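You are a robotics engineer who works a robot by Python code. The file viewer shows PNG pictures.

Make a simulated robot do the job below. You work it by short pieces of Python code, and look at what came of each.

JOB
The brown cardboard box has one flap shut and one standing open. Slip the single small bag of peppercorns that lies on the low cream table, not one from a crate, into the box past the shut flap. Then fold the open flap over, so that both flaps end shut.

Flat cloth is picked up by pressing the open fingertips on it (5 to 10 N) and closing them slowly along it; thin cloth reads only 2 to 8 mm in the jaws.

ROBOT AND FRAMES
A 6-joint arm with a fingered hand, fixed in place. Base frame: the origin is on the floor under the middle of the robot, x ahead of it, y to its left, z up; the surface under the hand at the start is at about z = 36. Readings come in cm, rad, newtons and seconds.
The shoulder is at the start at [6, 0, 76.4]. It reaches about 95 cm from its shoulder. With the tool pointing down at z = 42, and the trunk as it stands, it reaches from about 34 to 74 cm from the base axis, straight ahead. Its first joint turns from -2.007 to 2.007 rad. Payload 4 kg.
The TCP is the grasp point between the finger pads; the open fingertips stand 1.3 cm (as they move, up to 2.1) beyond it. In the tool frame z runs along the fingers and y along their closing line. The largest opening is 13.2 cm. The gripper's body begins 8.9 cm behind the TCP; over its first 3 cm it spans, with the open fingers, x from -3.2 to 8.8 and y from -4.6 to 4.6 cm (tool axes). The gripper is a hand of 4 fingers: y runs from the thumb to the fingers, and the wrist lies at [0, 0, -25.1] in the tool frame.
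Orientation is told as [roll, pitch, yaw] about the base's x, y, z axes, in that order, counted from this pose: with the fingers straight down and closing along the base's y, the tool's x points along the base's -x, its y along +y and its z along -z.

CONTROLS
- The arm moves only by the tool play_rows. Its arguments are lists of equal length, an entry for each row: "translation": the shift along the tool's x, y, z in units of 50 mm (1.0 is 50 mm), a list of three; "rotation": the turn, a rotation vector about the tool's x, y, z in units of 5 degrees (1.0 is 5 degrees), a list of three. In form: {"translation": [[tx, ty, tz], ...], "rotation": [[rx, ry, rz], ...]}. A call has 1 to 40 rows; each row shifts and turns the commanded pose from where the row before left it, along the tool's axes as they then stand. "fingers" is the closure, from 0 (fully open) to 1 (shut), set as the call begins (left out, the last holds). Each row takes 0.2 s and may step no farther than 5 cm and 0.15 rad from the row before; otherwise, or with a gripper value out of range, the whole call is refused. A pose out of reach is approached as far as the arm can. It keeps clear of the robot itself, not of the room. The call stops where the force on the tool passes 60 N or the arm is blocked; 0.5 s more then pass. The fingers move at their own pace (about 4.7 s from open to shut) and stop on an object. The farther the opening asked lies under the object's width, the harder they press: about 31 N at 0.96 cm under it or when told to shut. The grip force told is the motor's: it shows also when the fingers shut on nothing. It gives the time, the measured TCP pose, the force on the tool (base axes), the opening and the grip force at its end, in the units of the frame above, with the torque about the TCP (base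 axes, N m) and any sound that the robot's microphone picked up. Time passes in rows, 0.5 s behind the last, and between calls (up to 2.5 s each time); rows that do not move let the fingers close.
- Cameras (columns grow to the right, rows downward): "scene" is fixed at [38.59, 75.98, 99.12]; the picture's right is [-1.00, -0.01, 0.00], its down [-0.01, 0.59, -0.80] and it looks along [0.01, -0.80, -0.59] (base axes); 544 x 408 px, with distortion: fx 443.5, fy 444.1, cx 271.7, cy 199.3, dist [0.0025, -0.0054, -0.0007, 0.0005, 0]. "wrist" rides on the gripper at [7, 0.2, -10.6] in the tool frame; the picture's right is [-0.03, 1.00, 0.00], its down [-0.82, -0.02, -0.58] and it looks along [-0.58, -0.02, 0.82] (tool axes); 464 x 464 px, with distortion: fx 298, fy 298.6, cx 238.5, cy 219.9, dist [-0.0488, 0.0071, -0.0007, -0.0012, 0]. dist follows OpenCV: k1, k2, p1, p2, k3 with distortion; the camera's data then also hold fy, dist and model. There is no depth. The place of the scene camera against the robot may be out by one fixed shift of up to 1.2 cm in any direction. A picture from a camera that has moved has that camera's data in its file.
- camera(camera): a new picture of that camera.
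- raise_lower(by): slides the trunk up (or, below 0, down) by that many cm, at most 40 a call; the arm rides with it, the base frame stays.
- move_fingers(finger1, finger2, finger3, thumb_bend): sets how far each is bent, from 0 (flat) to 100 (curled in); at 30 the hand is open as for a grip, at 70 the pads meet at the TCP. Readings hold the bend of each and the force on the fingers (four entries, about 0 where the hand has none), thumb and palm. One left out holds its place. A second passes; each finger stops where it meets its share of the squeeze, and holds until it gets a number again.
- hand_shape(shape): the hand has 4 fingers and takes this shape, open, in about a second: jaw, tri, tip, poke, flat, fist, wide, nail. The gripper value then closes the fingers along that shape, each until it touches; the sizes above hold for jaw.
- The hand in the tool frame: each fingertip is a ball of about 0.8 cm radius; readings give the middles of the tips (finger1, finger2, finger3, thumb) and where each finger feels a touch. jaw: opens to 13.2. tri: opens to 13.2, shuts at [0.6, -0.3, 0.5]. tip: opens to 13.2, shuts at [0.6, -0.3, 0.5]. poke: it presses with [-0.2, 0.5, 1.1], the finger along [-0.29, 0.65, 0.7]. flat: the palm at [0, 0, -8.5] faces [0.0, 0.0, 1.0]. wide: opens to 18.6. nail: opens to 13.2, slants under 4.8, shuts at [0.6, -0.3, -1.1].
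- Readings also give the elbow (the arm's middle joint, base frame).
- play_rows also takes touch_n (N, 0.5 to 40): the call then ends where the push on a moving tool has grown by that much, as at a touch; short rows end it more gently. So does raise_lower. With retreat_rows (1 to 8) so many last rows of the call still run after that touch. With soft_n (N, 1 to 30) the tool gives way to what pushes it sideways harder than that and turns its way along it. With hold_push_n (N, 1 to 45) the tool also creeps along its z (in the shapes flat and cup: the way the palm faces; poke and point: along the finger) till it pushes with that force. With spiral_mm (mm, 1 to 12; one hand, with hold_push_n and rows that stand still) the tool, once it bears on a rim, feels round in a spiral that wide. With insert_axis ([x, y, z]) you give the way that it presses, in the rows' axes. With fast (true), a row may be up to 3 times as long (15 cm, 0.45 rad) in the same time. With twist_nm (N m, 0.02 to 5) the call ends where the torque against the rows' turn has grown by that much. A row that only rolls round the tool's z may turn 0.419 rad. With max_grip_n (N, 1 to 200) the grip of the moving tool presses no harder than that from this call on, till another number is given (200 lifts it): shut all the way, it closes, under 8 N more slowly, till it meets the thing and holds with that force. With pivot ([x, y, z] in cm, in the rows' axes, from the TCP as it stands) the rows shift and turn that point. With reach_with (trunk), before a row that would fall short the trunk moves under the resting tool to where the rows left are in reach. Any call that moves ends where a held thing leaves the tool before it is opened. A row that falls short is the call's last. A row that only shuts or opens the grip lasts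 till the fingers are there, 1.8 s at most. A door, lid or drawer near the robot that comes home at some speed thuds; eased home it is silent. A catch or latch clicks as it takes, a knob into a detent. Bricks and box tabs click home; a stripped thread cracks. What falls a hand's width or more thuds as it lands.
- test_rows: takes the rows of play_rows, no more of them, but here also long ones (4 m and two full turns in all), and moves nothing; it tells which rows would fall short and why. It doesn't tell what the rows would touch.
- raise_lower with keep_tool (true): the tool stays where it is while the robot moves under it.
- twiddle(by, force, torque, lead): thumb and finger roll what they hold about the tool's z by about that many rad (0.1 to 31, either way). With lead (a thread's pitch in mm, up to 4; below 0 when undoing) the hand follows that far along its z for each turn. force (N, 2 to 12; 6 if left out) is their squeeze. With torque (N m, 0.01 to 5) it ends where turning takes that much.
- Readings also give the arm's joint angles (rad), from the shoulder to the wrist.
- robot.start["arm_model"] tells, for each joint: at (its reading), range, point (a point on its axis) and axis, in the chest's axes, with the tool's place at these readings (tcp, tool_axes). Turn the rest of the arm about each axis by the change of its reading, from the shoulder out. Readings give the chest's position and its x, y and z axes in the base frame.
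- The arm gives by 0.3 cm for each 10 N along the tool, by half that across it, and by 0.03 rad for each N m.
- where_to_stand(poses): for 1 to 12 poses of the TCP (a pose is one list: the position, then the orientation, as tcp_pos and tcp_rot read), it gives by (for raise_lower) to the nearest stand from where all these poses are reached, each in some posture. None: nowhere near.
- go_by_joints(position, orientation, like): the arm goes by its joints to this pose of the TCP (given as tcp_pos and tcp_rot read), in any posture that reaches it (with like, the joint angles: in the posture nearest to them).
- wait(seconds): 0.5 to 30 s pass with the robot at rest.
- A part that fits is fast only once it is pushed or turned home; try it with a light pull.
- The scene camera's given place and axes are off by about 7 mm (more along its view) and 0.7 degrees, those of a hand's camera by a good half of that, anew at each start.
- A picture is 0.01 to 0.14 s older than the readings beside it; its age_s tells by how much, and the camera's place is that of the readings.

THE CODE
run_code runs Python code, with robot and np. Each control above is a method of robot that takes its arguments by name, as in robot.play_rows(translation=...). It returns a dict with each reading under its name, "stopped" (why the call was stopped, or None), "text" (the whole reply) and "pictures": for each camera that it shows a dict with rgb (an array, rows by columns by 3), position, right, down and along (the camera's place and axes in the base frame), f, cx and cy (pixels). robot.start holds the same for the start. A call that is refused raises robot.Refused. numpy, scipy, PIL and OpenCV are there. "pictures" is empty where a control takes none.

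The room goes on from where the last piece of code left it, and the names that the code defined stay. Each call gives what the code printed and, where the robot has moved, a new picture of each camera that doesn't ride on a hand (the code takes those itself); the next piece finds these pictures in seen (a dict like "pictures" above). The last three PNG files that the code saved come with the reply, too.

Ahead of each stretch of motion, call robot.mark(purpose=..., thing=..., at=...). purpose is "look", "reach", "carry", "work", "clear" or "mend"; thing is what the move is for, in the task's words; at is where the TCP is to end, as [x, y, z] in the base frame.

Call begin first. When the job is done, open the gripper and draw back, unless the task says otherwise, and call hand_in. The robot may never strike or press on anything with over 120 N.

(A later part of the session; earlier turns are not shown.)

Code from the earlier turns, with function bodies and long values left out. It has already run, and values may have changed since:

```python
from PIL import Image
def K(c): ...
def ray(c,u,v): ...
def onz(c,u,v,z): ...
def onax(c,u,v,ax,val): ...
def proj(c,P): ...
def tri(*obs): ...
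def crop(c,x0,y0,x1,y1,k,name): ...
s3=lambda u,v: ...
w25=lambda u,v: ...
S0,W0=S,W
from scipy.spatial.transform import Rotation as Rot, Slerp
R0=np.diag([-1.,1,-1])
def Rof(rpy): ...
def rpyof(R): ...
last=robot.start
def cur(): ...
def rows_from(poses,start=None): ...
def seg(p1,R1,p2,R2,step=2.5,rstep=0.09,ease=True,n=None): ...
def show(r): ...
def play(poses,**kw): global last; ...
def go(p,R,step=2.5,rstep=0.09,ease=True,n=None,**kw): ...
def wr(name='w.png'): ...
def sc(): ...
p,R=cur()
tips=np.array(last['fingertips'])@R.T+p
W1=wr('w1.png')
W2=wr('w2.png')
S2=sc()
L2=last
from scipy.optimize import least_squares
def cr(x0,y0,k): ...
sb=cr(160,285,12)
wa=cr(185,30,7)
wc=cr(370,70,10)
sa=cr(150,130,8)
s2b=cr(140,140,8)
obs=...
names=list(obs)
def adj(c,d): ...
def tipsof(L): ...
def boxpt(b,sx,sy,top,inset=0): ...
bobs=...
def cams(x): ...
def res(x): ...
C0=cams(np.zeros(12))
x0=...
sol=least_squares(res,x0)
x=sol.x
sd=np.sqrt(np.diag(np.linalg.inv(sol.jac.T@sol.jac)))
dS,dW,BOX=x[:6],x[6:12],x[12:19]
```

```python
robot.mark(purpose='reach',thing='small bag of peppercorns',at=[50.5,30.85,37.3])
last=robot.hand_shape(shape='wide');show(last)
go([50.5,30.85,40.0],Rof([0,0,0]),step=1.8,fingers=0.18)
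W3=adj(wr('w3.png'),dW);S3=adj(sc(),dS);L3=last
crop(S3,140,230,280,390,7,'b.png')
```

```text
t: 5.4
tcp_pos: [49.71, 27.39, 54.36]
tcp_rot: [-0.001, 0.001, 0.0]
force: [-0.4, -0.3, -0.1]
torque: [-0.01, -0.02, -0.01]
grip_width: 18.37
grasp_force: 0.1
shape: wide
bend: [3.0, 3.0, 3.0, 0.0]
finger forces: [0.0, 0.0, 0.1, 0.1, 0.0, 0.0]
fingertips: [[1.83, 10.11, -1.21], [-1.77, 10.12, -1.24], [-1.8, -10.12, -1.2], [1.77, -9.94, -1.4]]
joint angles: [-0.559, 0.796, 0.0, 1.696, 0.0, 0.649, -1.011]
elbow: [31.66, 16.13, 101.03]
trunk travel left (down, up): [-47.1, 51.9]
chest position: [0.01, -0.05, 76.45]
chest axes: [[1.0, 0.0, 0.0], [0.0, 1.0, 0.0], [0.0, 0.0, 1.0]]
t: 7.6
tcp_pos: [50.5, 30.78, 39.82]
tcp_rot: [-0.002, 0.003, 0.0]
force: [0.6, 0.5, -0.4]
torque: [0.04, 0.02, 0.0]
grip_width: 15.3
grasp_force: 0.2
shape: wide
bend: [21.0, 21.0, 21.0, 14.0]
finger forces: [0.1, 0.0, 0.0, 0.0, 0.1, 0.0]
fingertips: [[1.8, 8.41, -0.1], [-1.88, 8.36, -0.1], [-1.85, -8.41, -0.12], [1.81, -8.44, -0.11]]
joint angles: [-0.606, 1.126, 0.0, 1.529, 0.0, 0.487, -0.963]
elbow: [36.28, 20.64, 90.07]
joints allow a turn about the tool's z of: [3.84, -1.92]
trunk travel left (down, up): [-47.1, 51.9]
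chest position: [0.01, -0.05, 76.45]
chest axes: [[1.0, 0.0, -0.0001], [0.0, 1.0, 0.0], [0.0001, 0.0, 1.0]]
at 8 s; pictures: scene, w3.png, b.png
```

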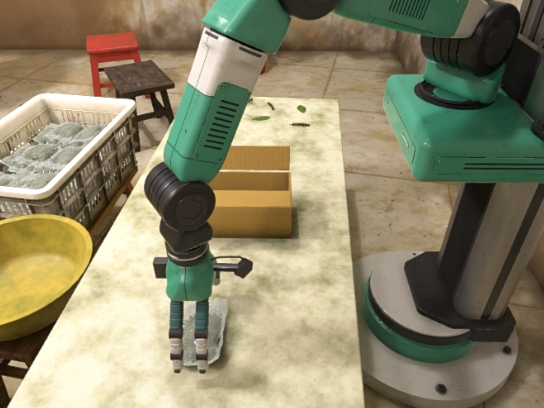

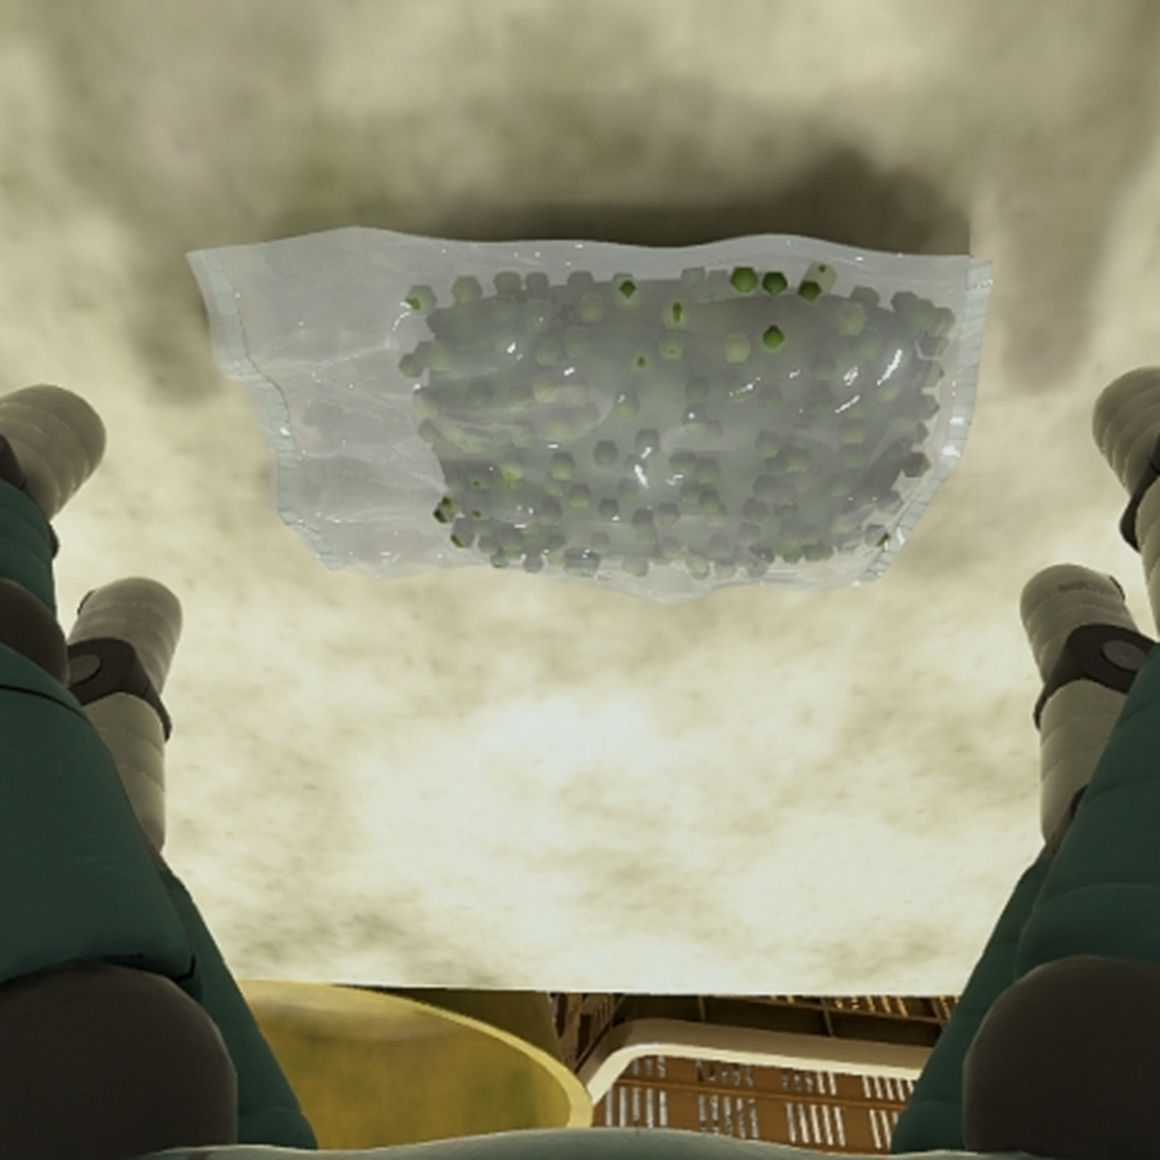

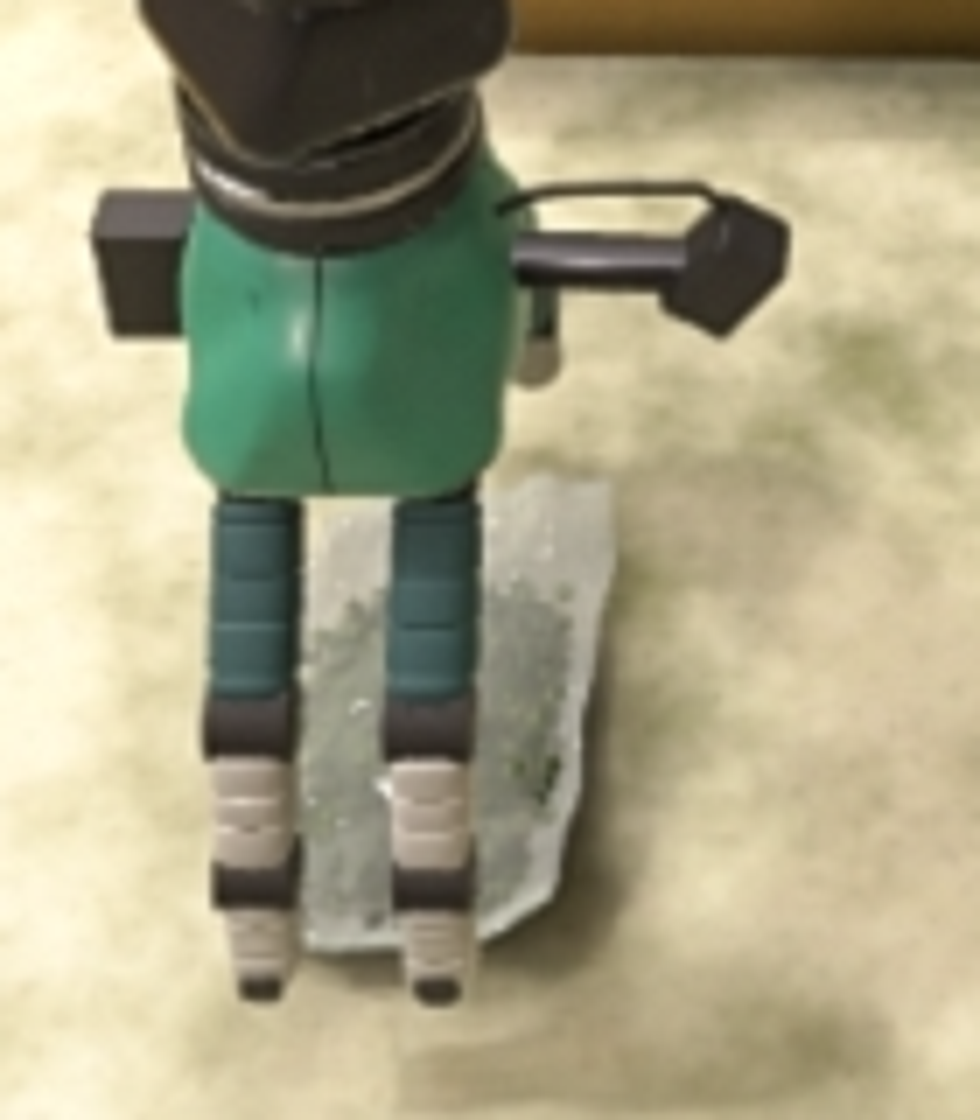

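```python
W2a=adj(W2,dW);W1a=adj(W1,dW);S0a=adj(S0,dS);W0a=adj(W0,dW)
print('tn',*tri((W3,*w25(186,252)),(W2a,*wa(103,250)),(W1a,*wc(388,188))))
print('tf',*tri((W3,*w25(328,569)),(W2a,*wa(172,810)),(W1a,*wc(200,745))))
print('tm1',*tri((W3,*w25(215,368)),(W1a,*wc(372,355))))
print('tm2',*tri((W3,*w25(277,515)),(W2a,*wa(138,690))))
print('bn',*tri((W3,*w25(993,262)),(W2a,*wa(1210,260)),(S0a,*sb(705,880))))
print('bf',*tri((W3,*w25(882,579)),(W2a,*wa(1080,815)),(S0a,*sb(165,938))))
print('g2',*tri((W3,*w25(773,337)),(W2a,*wa(912,363)),(S0a,*sb(652,660))))
print('g5',*tri((W3,*w25(458,540)),(W2a,*wa(413,728)),(W1a,*wc(505,668))))
for uv,z in [((960,460),38),((672,603),37),((262,420),37)]: print(onz(W3,*w25(*uv),z))
go([50.5,30.85,36.3],Rof([0,0,0]),step=0.25,ease=False,touch_n=2.0)
W4=adj(wr('w3.png'),dW);L4=last
```

```text
tn [46.5  24.15 37.66] [0.11, 0.13, 0.05]
tf [53.89 24.38 36.29] [0.03, 0.06, 0.04]
tm1 [48.27 24.2  38.14] [0.02, 0.02]
tm2 [51.76 24.17 37.44] [0.09, 0.09]
bn [46.64 36.85 38.75] [0.06, 0.05, 0.03]
bf [53.7  36.91 37.43] [0.08, 0.06, 0.03]
g2 [47.72 33.58 38.79] [0.03, 0.03, 0.01]
g5 [52.54 27.75 37.12] [0.06, 0.07, 0.05]
[50.38 37.58 38.  ]
[54.52 32.37 37.  ]
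[49.76 24.18 37.  ]
t: 11.4
tcp_pos: [50.5, 30.89, 36.69]
tcp_rot: [0.006, -0.007, -0.002]
force: [0.0, 0.3, 2.2]
torque: [-0.14, 0.03, -0.02]
grip_width: 15.1
grasp_force: 0.2
shape: wide
bend: [21.0, 21.0, 20.0, 16.0]
finger forces: [0.1, 0.0, 0.3, 0.0, 1.4, 0.0]
fingertips: [[1.8, 8.41, -0.1], [-1.88, 8.36, -0.1], [-1.83, -8.51, -0.1], [1.81, -8.44, -0.11]]
touch: [-, -, [-1.83, -8.44, 0.64], [1.92, -8.37, 0.6]]
joint angles: [-0.607, 1.196, 0.0, 1.496, -0.002, 0.44, -0.962]
elbow: [36.95, 21.44, 87.16]
joints allow a turn about the tool's z of: [3.84, -1.92]
trunk travel left (down, up): [-47.1, 51.9]
chest position: [-0.0, -0.05, 76.44]
chest axes: [[1.0, 0.0, 0.0001], [0.0, 1.0, 0.0], [-0.0001, 0.0, 1.0]]
stopped in row 15: the force on the tool changed by as much as was asked; the commanded pose now lies on the row's line, as far along as the tool got
at 11 s; pictures: scene, w3.png
```

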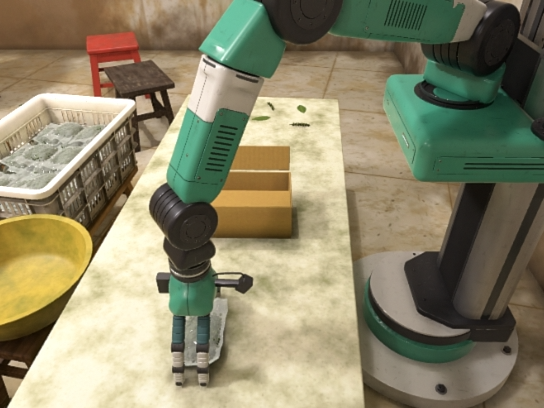

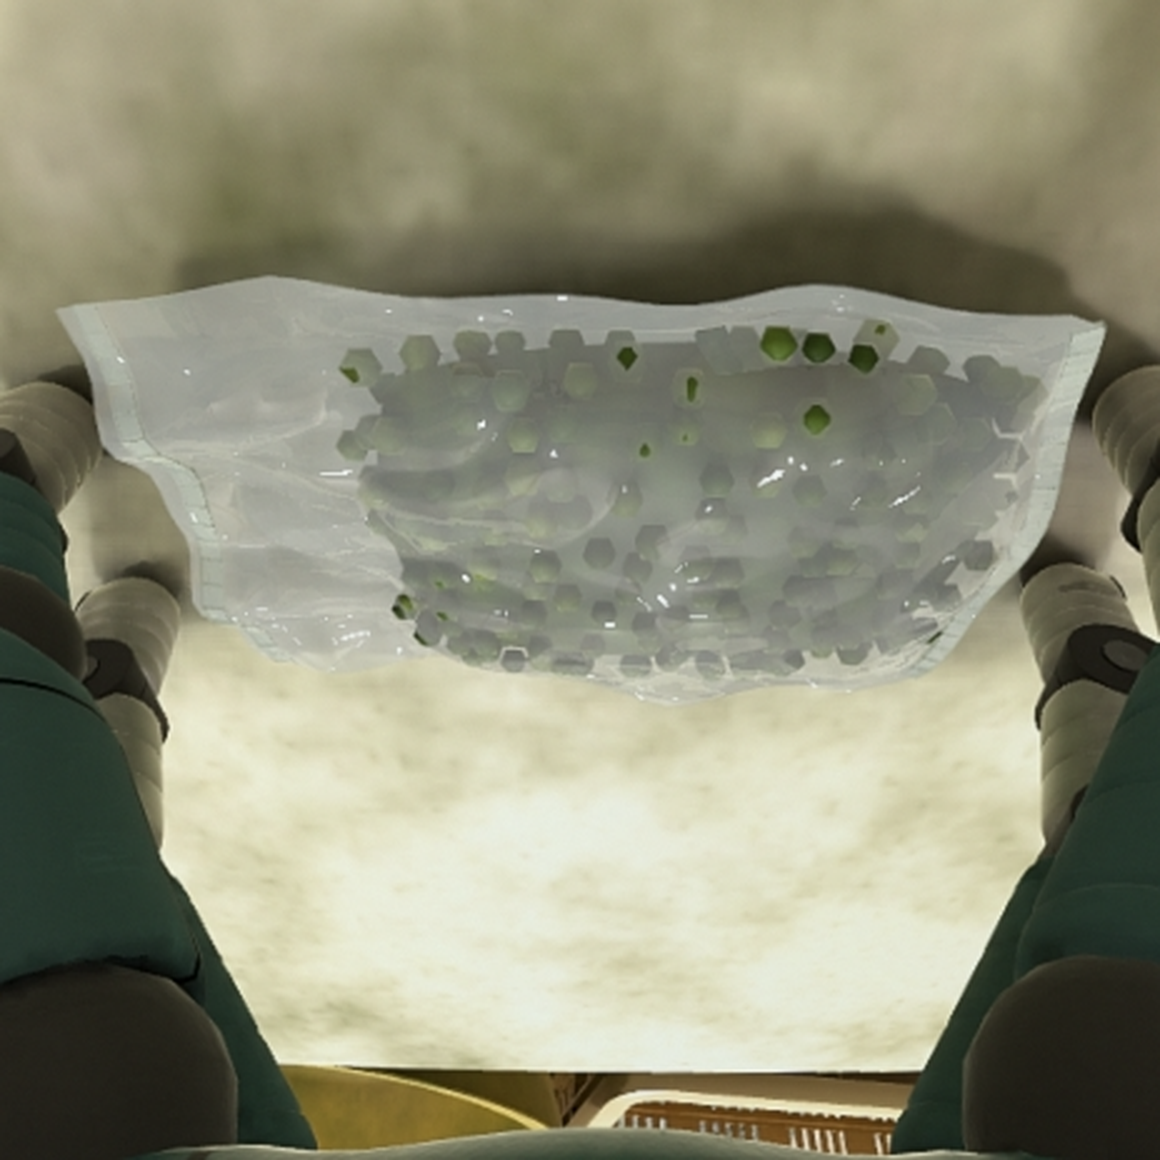

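```python
Rv=Rof([0,0,0])
play([([50.5,30.85,z],Rv) for z in (37.0,37.25,37.4,37.45,37.45,37.45,37.45)],fingers=0.37,max_grip_n=7)
W5=adj(wr('w3.png'),dW);L5=last
```

```text
t: 13.4
tcp_pos: [50.54, 30.94, 37.48]
tcp_rot: [0.001, 0.001, -0.002]
force: [0.3, 0.9, 1.4]
mean force: [-0.13, 0.37, 2.79]
torque: [0.04, -0.02, 0.01]
grip_width: 9.25
grasp_force: 1.3
shape: wide
bend: [43.0, 44.0, 43.0, 41.0]
finger forces: [0.6, 0.6, 0.4, 0.0, 0.0, 0.0]
fingertips: [[1.77, 5.21, 0.58], [-1.78, 5.07, 0.59], [-1.78, -5.2, 0.53], [1.78, -6.06, 0.58]]
touch: [[1.86, 5.47, 1.4], [-1.83, 5.3, 1.47], [-1.93, -5.48, 1.41], -]
joint angles: [-0.606, 1.182, 0.0, 1.499, 0.005, 0.461, -0.969]
elbow: [36.89, 21.4, 87.68]
joints allow a turn about the tool's z of: [3.84, -1.92]
trunk travel left (down, up): [-47.1, 51.9]
chest position: [-0.0, -0.05, 76.44]
chest axes: [[1.0, 0.0, 0.0001], [0.0, 1.0, 0.0001], [-0.0001, -0.0001, 1.0]]
at 13 s; pictures: scene, w3.png
```

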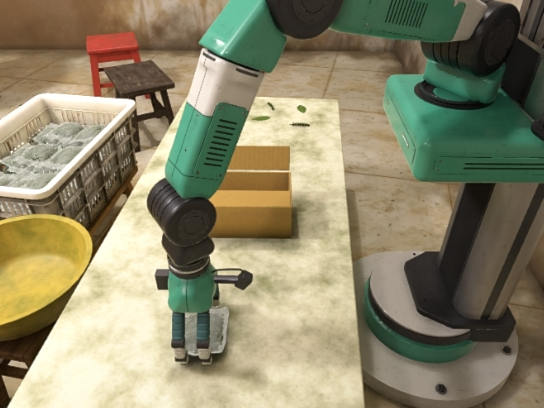

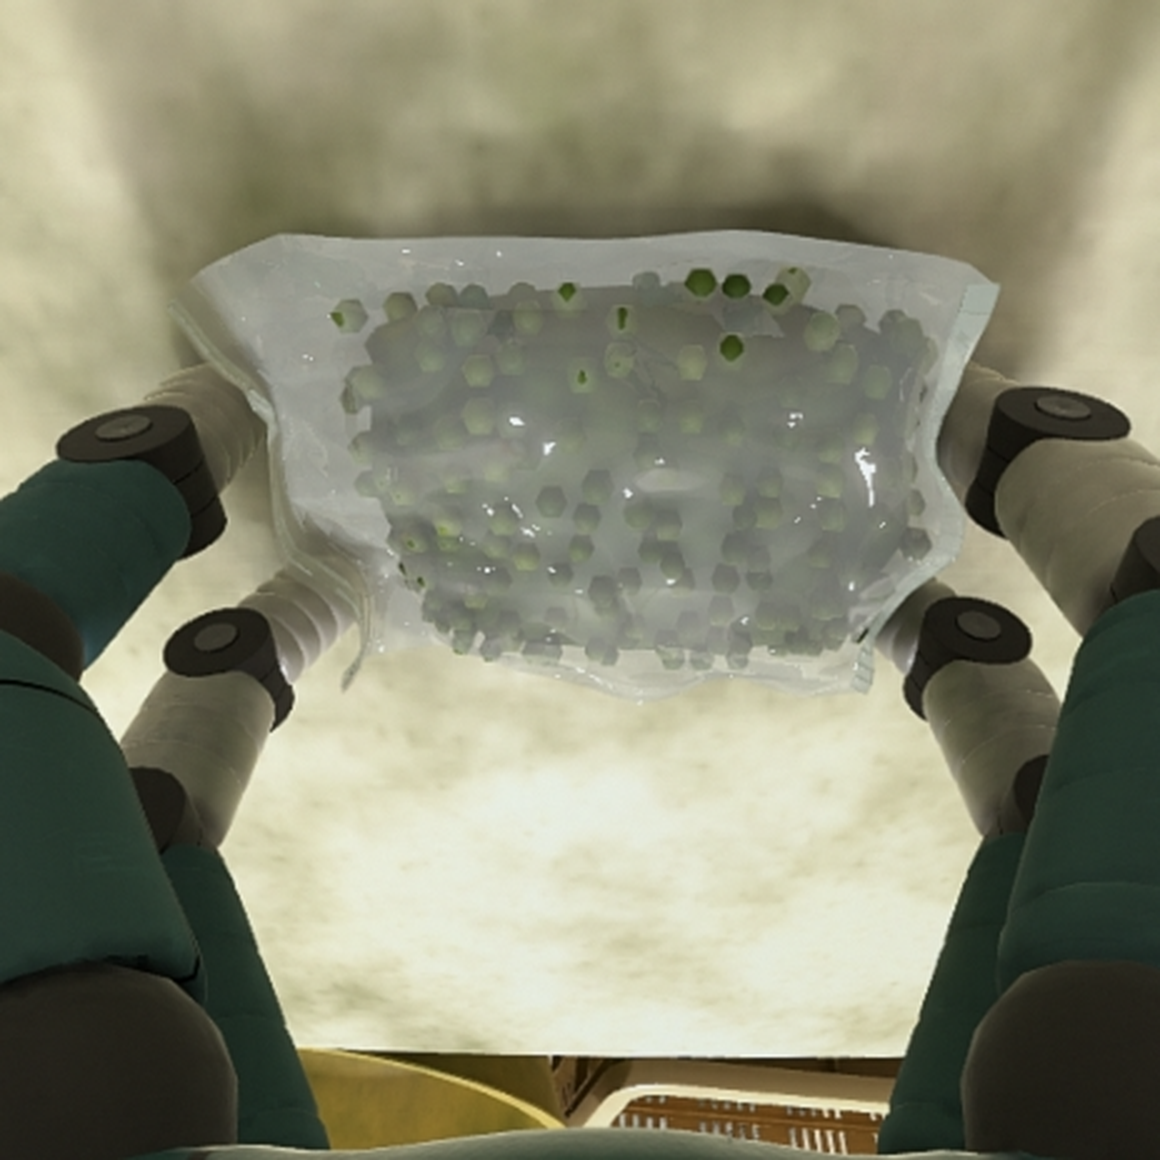

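```python
play([([50.5,30.9,z],Rv) for z in (37.55,37.6,37.6,37.6,37.6)],fingers=0.55,max_grip_n=7)
W6=adj(wr('w3.png'),dW);L6=last;S6=adj(sc(),dS)
crop(S6,140,270,260,390,8,'b.png')
```

```text
t: 15.3
tcp_pos: [50.55, 30.79, 37.57]
tcp_rot: [-0.001, 0.0, 0.001]
force: [0.2, -1.1, 1.2]
mean force: [-0.2, -0.64, 0.94]
torque: [-0.05, 0.0, 0.02]
grip_width: 6.75
grasp_force: 0.7
shape: wide
bend: [52.0, 53.0, 52.0, 47.0]
finger forces: [0.0, 0.0, 0.0, 0.0, 0.0, 0.0]
fingertips: [[1.8, 3.75, 0.56], [-1.78, 3.5, 0.51], [-1.85, -3.81, 0.52], [1.76, -4.56, 0.56]]
joint angles: [-0.606, 1.178, 0.0, 1.501, -0.002, 0.463, -0.963]
elbow: [37.16, 21.6, 87.8]
joints allow a turn about the tool's z of: [3.84, -1.92]
trunk travel left (down, up): [-47.1, 51.9]
chest position: [0.01, -0.05, 76.45]
chest axes: [[1.0, 0.0, 0.0001], [0.0, 1.0, 0.0001], [-0.0001, -0.0001, 1.0]]
at 16 s; pictures: scene, w3.png, b.png
```

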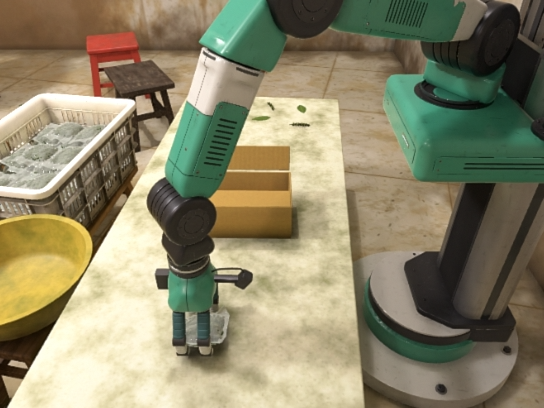

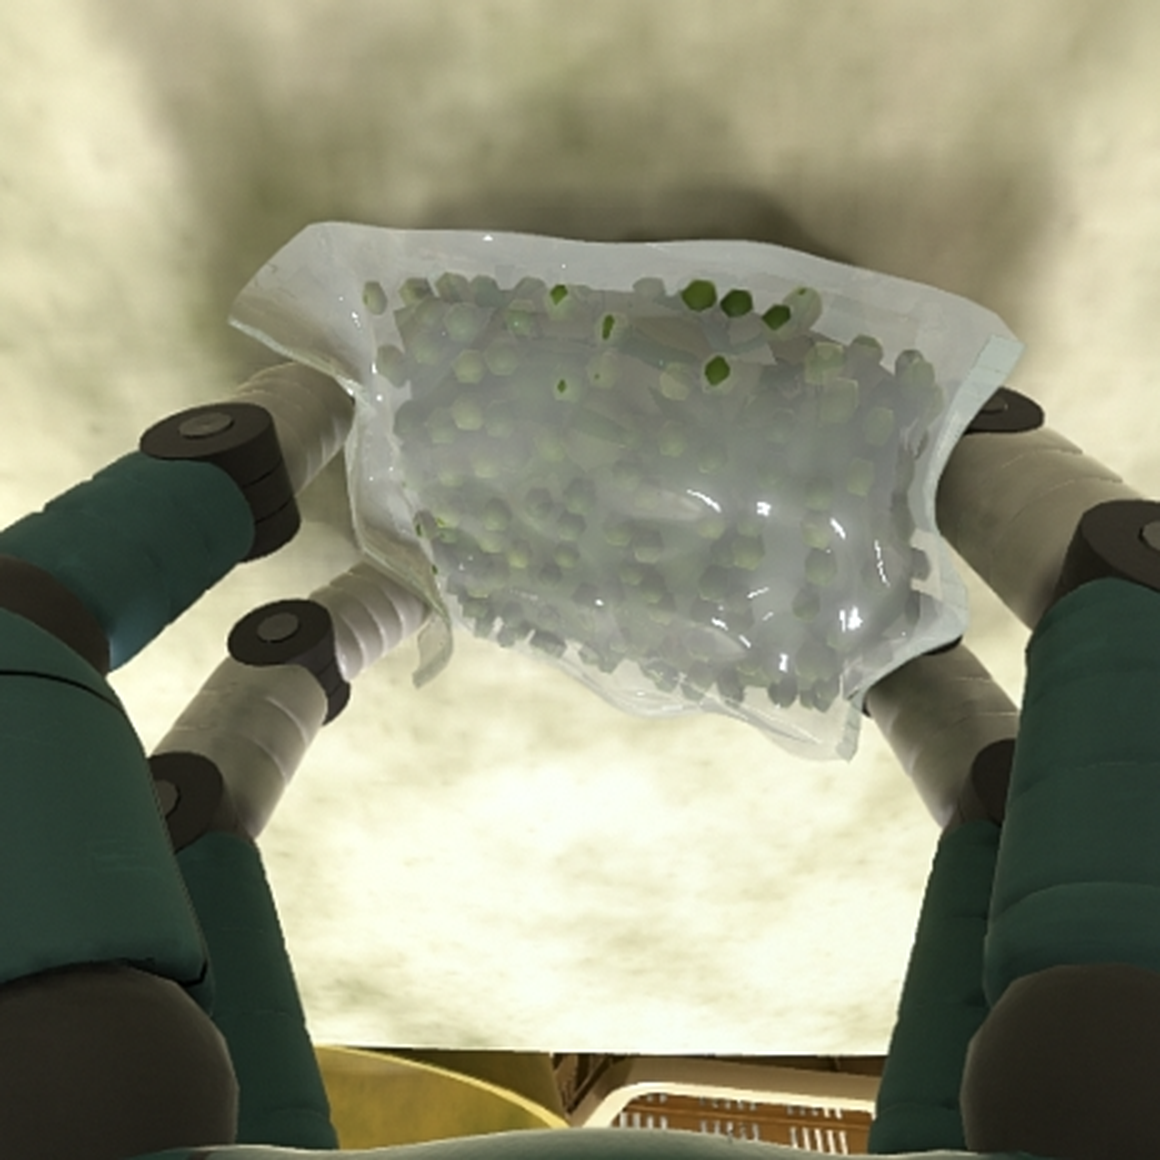

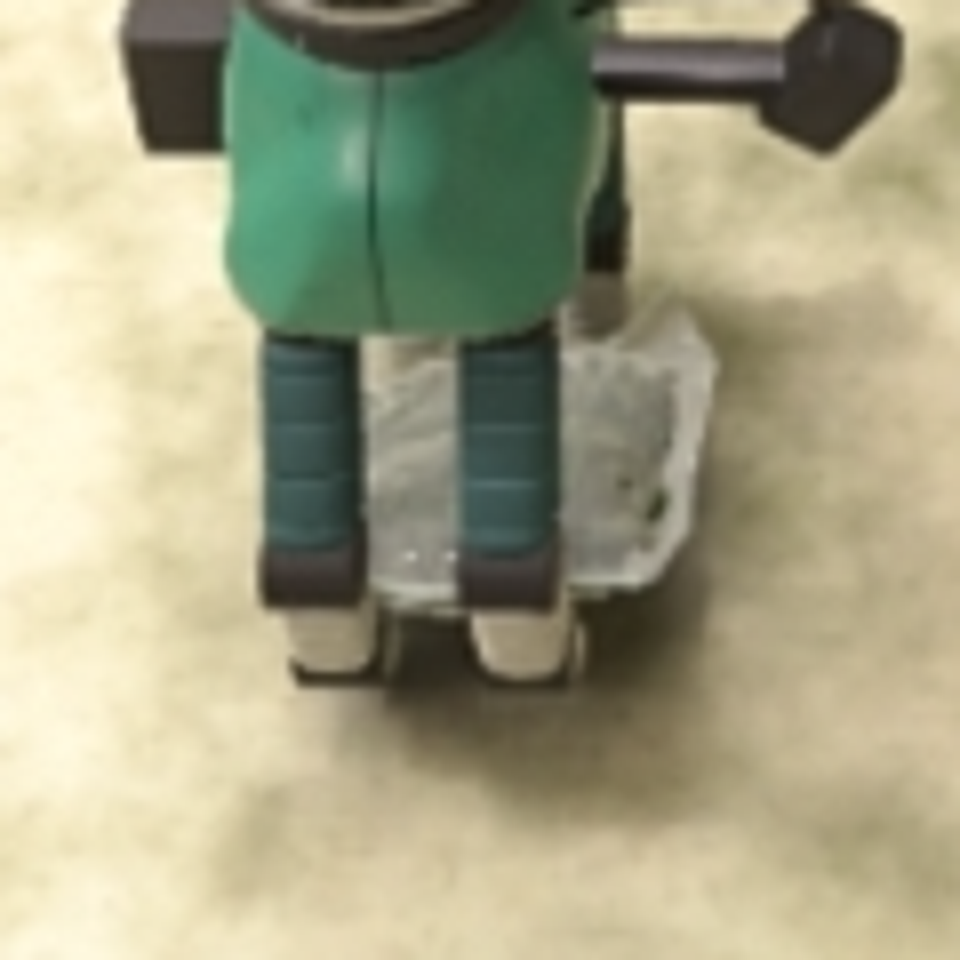

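```python
robot.mark(purpose='carry',thing='small bag of peppercorns',at=[50.5,30.85,43])
go([50.5,30.85,43],Rv,step=0.7,fingers=0.6)
W7=adj(wr('w3.png'),dW);L7=last;S7=adj(sc(),dS)
crop(S7,130,250,260,390,8,'b.png')
```

```text
t: 17.6
tcp_pos: [50.55, 30.95, 43.01]
tcp_rot: [0.003, 0.0, -0.002]
force: [0.1, 0.4, 0.8]
torque: [0.01, 0.01, 0.03]
grip_width: 7.51
grasp_force: 0.0
shape: wide
bend: [47.0, 48.0, 48.0, 48.0]
finger forces: [0.0, 0.1, 0.0, 0.0, 0.0, 0.0]
fingertips: [[1.86, 4.5, 0.43], [-1.76, 4.51, 0.49], [-1.79, -4.48, 0.56], [1.82, -4.48, 0.51]]
joint angles: [-0.607, 1.061, 0.0, 1.553, 0.002, 0.527, -0.963]
elbow: [35.42, 20.39, 92.13]
joints allow a turn about the tool's z of: [3.84, -1.92]
trunk travel left (down, up): [-47.1, 51.9]
chest position: [0.01, -0.05, 76.45]
chest axes: [[1.0, 0.0, 0.0], [0.0, 1.0, 0.0], [0.0, 0.0, 1.0]]
at 18 s; pictures: scene, w3.png, b.png
```

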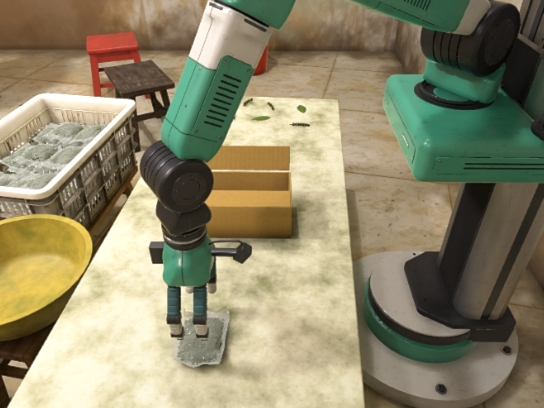

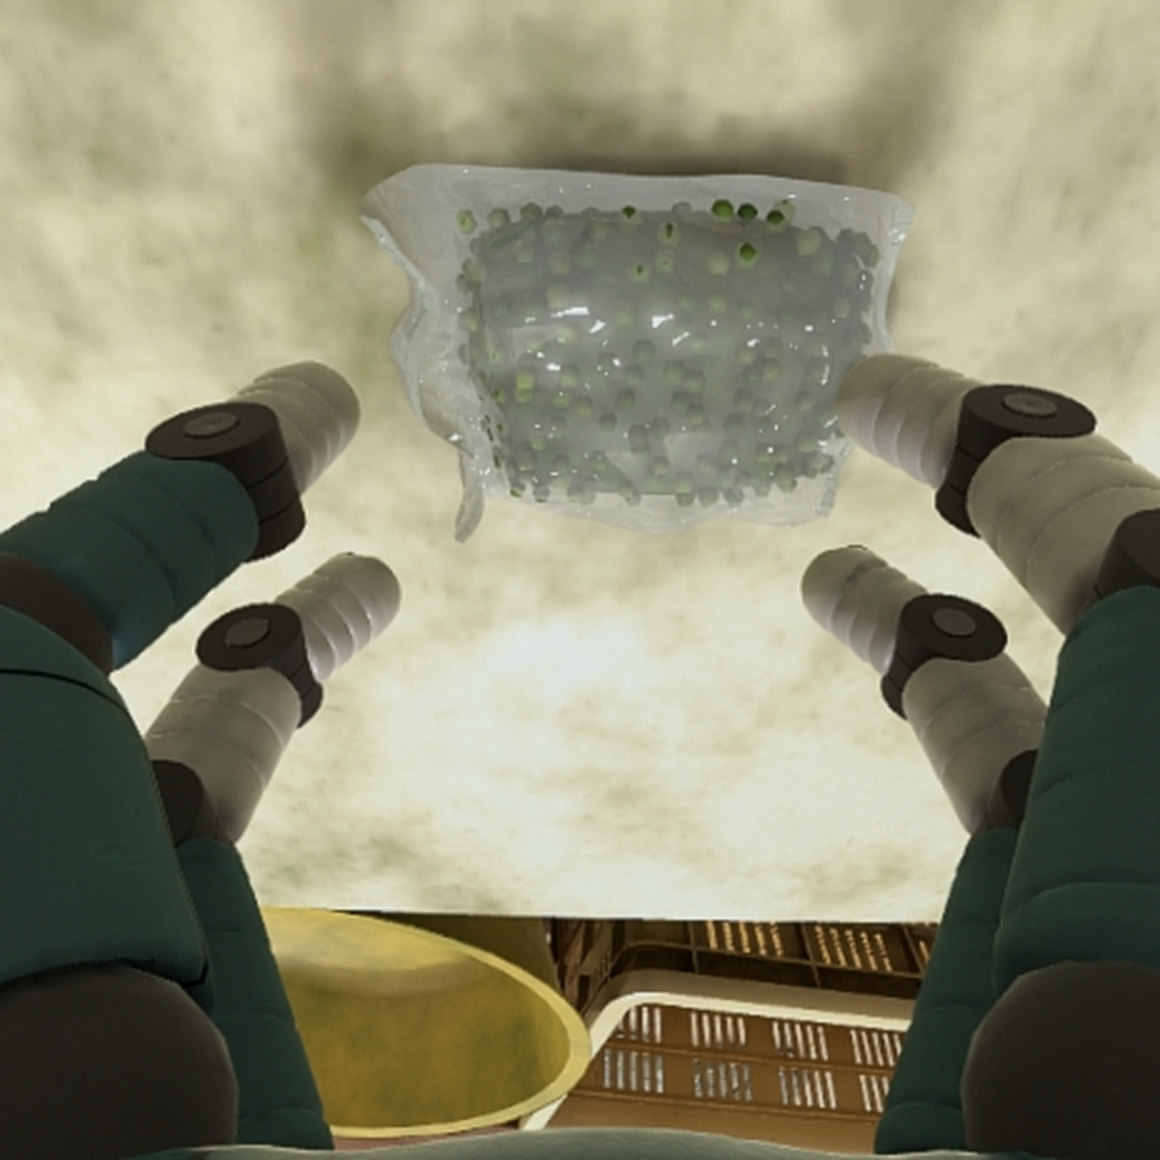

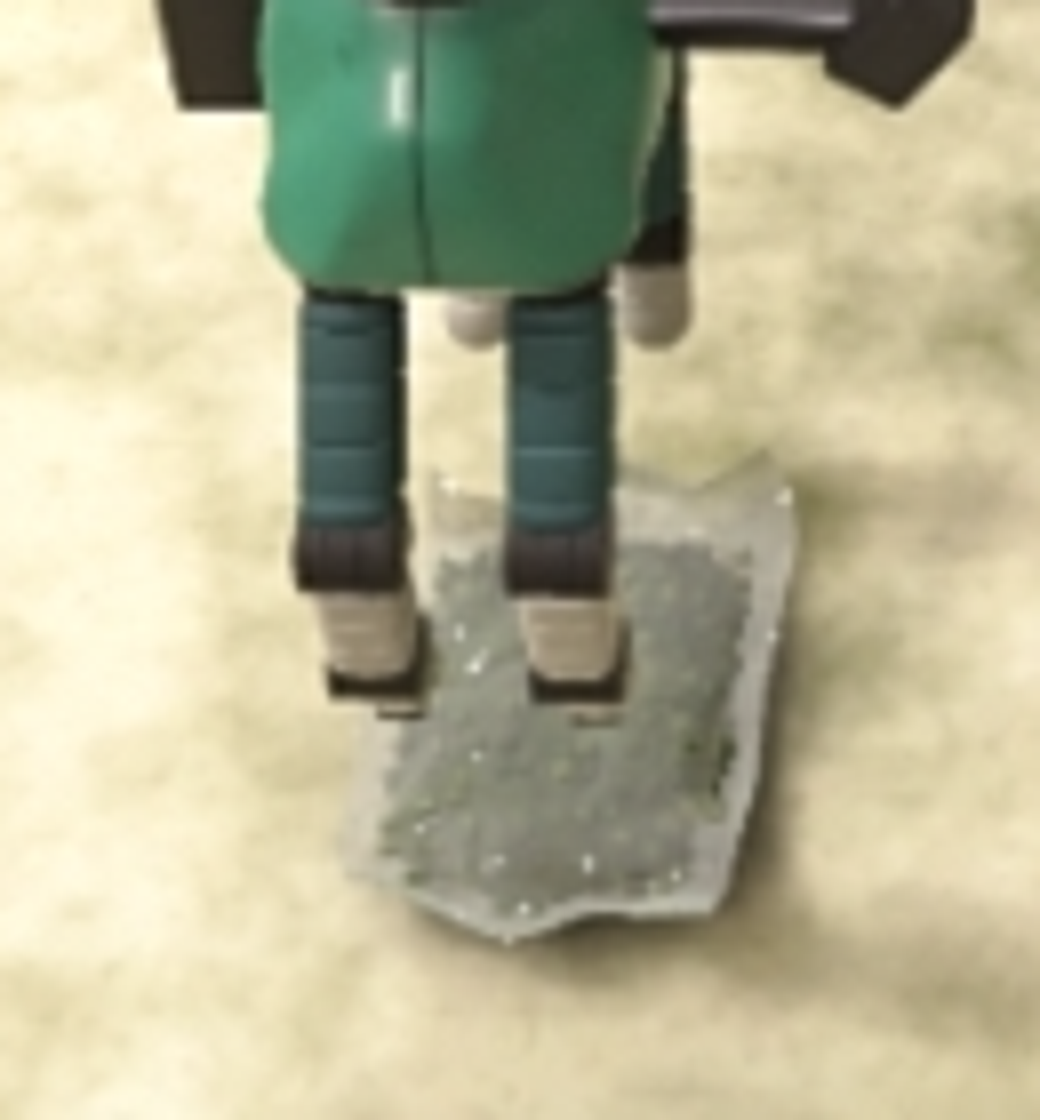

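```python
for uv,z in [((360,215),37.5),((392,345),37.5),((460,542),37),((912,207),38.3),((890,345),38),((830,515),37.5),((640,173),38.3),((660,533),37),((470,320),38),((875,330),38)]: print(uv,onz(W7,*w25(*uv),z))
robot.mark(purpose='mend',thing='small bag of peppercorns',at=[50.4,31.6,37.55])
play([([50.45,31.2,42.6],Rv),([50.4,31.5,42.0],Rv),([50.4,31.6,41.4],Rv)]+seg([50.4,31.6,41.4],Rv,[50.4,31.6,37.6],Rv,n=8,ease=False),fingers=0.3)
W8=adj(wr('w3.png'),dW);L8=last
```

```text
(360, 215) [46.66 26.4  37.5 ]
(392, 345) [49.35 26.58 37.5 ]
(460, 542) [54.95 27.31 37.  ]
(912, 207) [46.56 37.16 38.3 ]
(890, 345) [49.39 37.38 38.  ]
(830, 515) [54.02 36.94 37.5 ]
(640, 173) [45.91 31.95 38.3 ]
(660, 533) [54.8  32.65 37.  ]
(470, 320) [48.68 28.45 38.  ]
(875, 330) [49.06 36.99 38.  ]
t: 20.3
tcp_pos: [50.32, 31.42, 37.53]
tcp_rot: [0.003, 0.0, -0.002]
force: [0.2, -0.2, 0.1]
torque: [-0.01, -0.01, 0.0]
grip_width: 13.1
grasp_force: 0.0
shape: wide
bend: [31.0, 30.0, 31.0, 30.0]
finger forces: [0.0, 0.0, 0.1, 0.1, 0.0, 0.1]
fingertips: [[1.72, 7.29, 0.51], [-1.78, 7.26, 0.6], [-1.79, -7.27, 0.49], [1.78, -7.31, 0.53]]
joint angles: [-0.618, 1.182, 0.0, 1.492, 0.002, 0.468, -0.953]
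elbow: [36.77, 21.69, 87.7]
joints allow a turn about the tool's z of: [3.84, -1.92]
trunk travel left (down, up): [-47.1, 51.9]
chest position: [0.01, -0.05, 76.45]
chest axes: [[1.0, 0.0, 0.0], [0.0, 1.0, 0.0], [0.0, 0.0, 1.0]]
at 20 s; pictures: scene, w3.png
```

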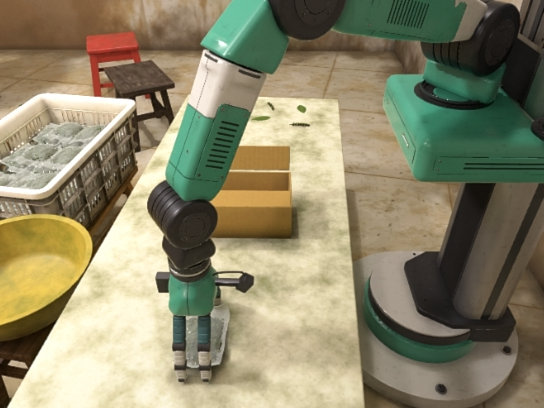

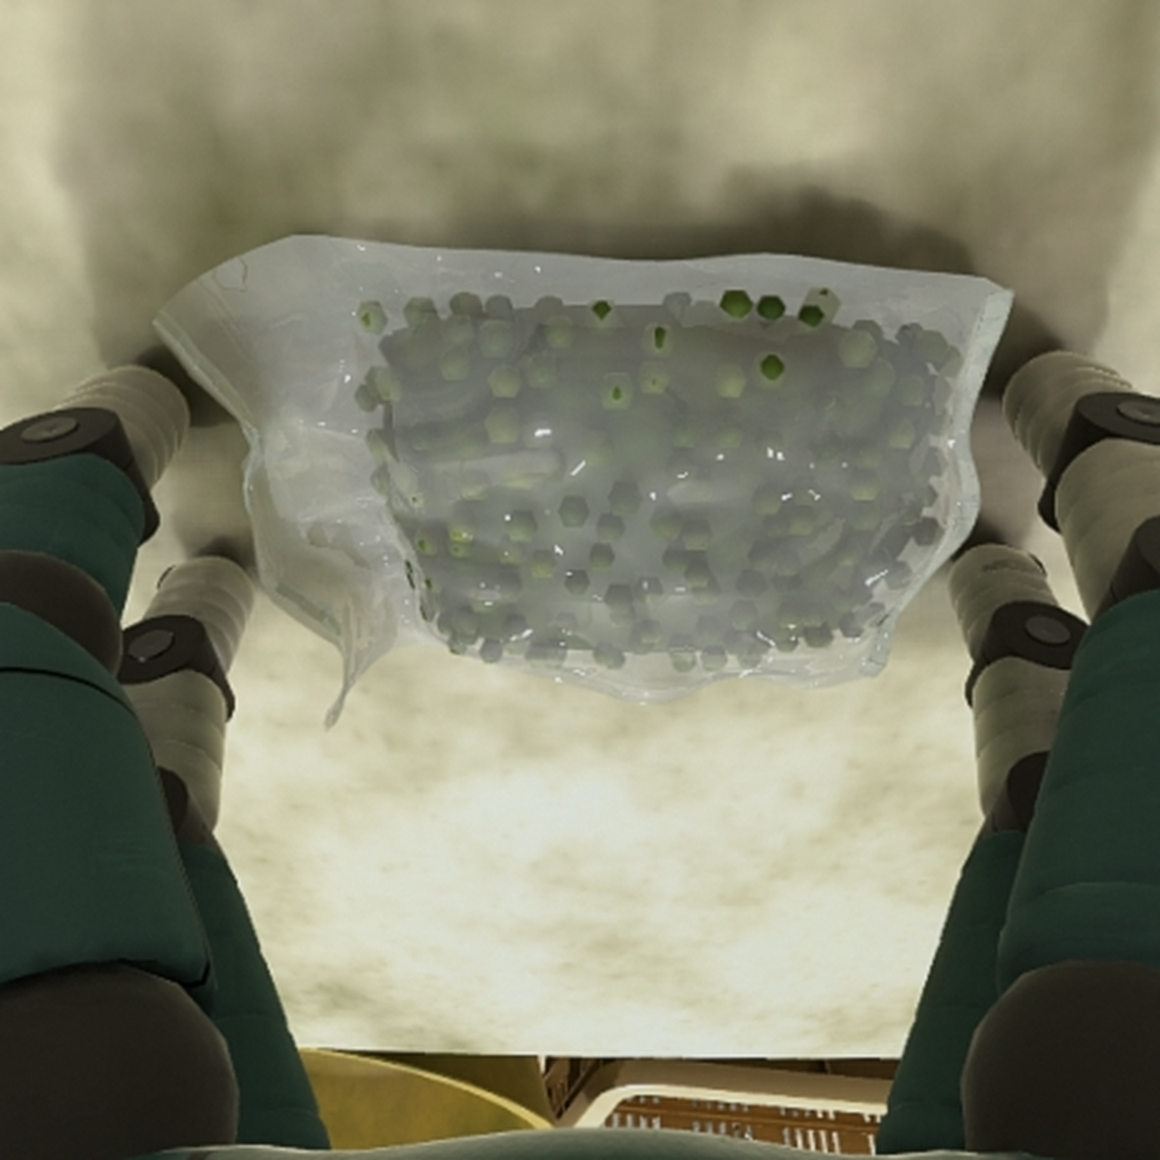

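```python
play([([50.35,y,37.65],Rv) for y in (31.55,31.7,31.85,32.0)]+[([50.35,32.0,37.65],Rv)]*12,fingers=0.84,max_grip_n=10)
W9=adj(wr('w3.png'),dW);L9=last;S9=adj(sc(),dS)
crop(S9,140,270,260,390,8,'b.png')
```

```text
t: 23.8
tcp_pos: [50.31, 32.15, 37.5]
tcp_rot: [-0.009, 0.0, 0.008]
force: [0.6, 0.5, -1.1]
mean force: [-0.06, -0.08, -0.05]
torque: [0.05, 0.01, 0.01]
grip_width: 1.78
grasp_force: 1.0
shape: wide
bend: [68.0, 68.0, 68.0, 62.0]
finger forces: [0.0, 0.0, 0.0, 0.0, 0.2, 0.0]
fingertips: [[1.85, 1.2, 0.52], [-1.8, 1.21, 0.45], [-1.81, -1.2, 0.44], [1.8, -1.94, 0.5]]
joint angles: [-0.63, 1.187, 0.0, 1.47, -0.014, 0.489, -0.937]
elbow: [36.12, 22.03, 87.07]
joints allow a turn about the tool's z of: [3.84, -2.094]
trunk travel left (down, up): [-47.1, 51.9]
chest position: [0.01, -0.05, 76.45]
chest axes: [[1.0, 0.0, 0.0], [0.0, 1.0, 0.0], [0.0, 0.0, 1.0]]
at 24 s; pictures: scene, w3.png, b.png
```

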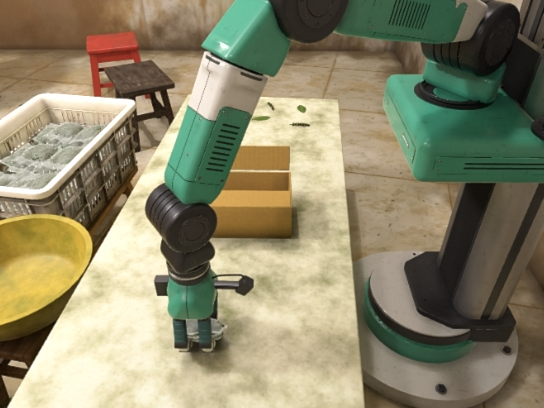

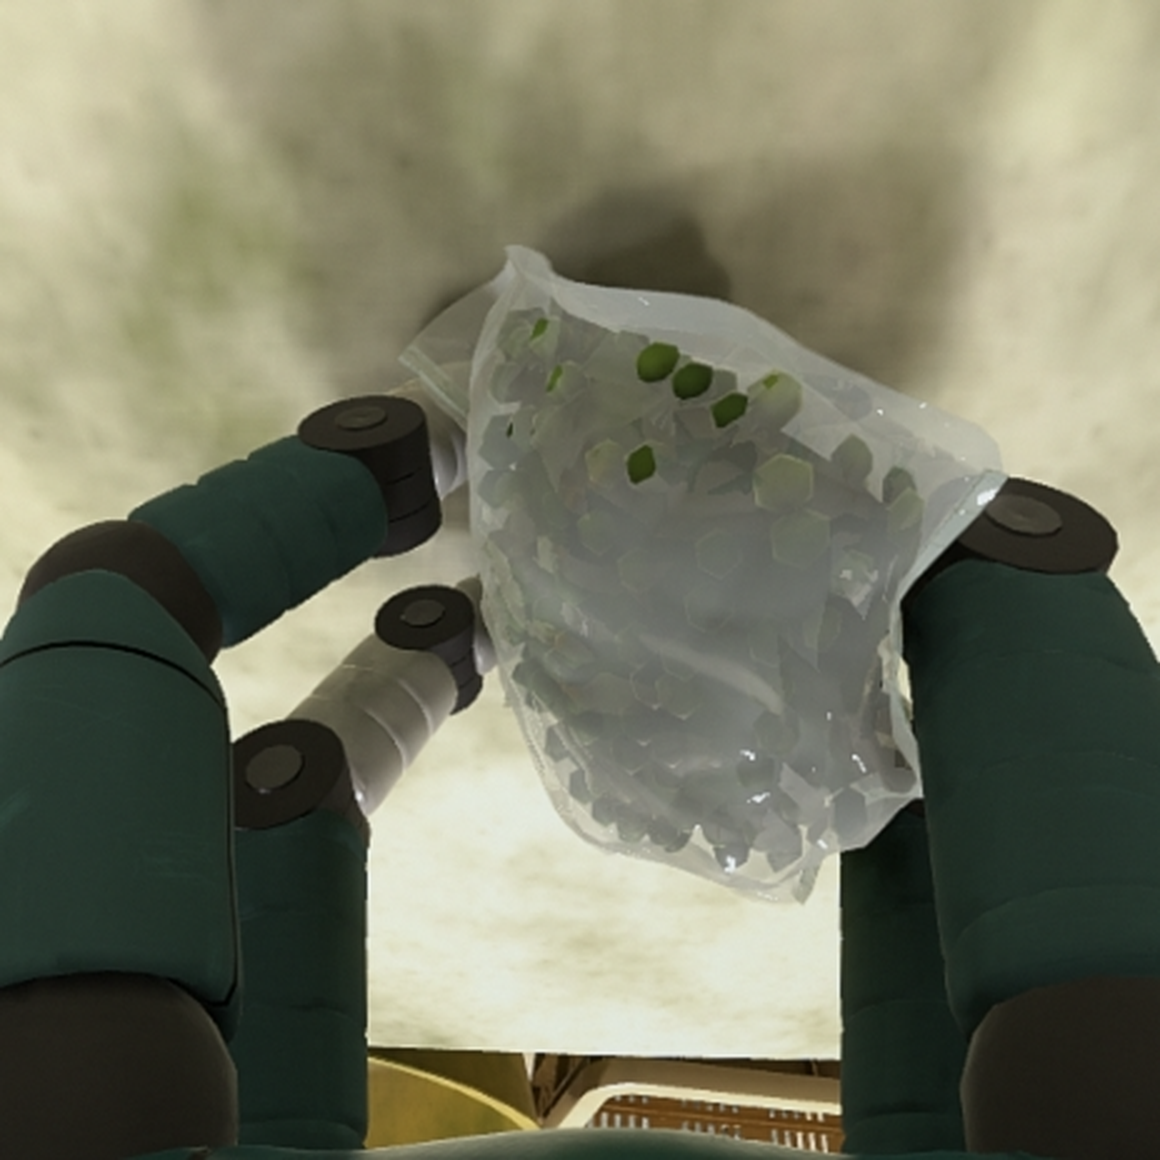

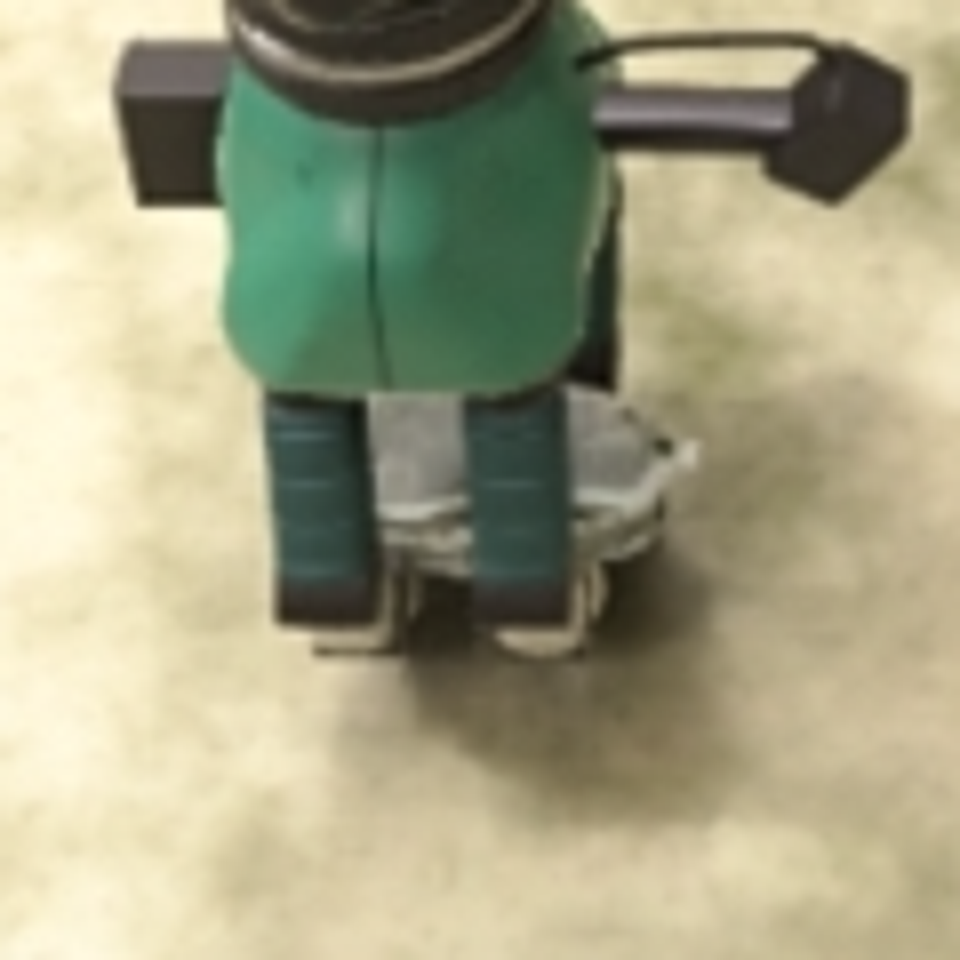

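```python
robot.mark(purpose='carry',thing='small bag of peppercorns',at=[50.3,31,45])
p,R=cur()
play([(p,R)]*4+seg(p,R,[50.3,31,45],Rv,step=0.9),fingers=1.0,max_grip_n=10)
W10=adj(wr('w3.png'),dW);L10=last;S10=adj(sc(),dS)
crop(S10,130,240,260,380,8,'b.png')
```

```text
t: 27.6
tcp_pos: [50.39, 31.02, 45.03]
tcp_rot: [0.003, -0.002, -0.001]
force: [-0.2, 0.7, -0.4]
torque: [0.0, 0.01, -0.01]
grip_width: 1.33
grasp_force: 9.9
shape: wide
bend: [72.0, 71.0, 69.0, 64.0]
finger forces: [0.0, 0.0, 0.0, 0.1, 0.0, 0.0]
fingertips: [[1.82, 0.47, 0.18], [-1.84, 0.76, 0.3], [-1.73, -1.11, 0.46], [1.78, -1.38, 0.31]]
joint angles: [-0.609, 1.018, 0.0, 1.569, 0.002, 0.553, -0.963]
elbow: [35.01, 20.07, 93.97]
joints allow a turn about the tool's z of: [3.84, -1.92]
trunk travel left (down, up): [-47.1, 51.9]
chest position: [0.01, -0.05, 76.45]
chest axes: [[1.0, 0.0, 0.0], [0.0, 1.0, 0.0], [0.0, 0.0, 1.0]]
at 28 s; pictures: scene, w3.png, b.png
```

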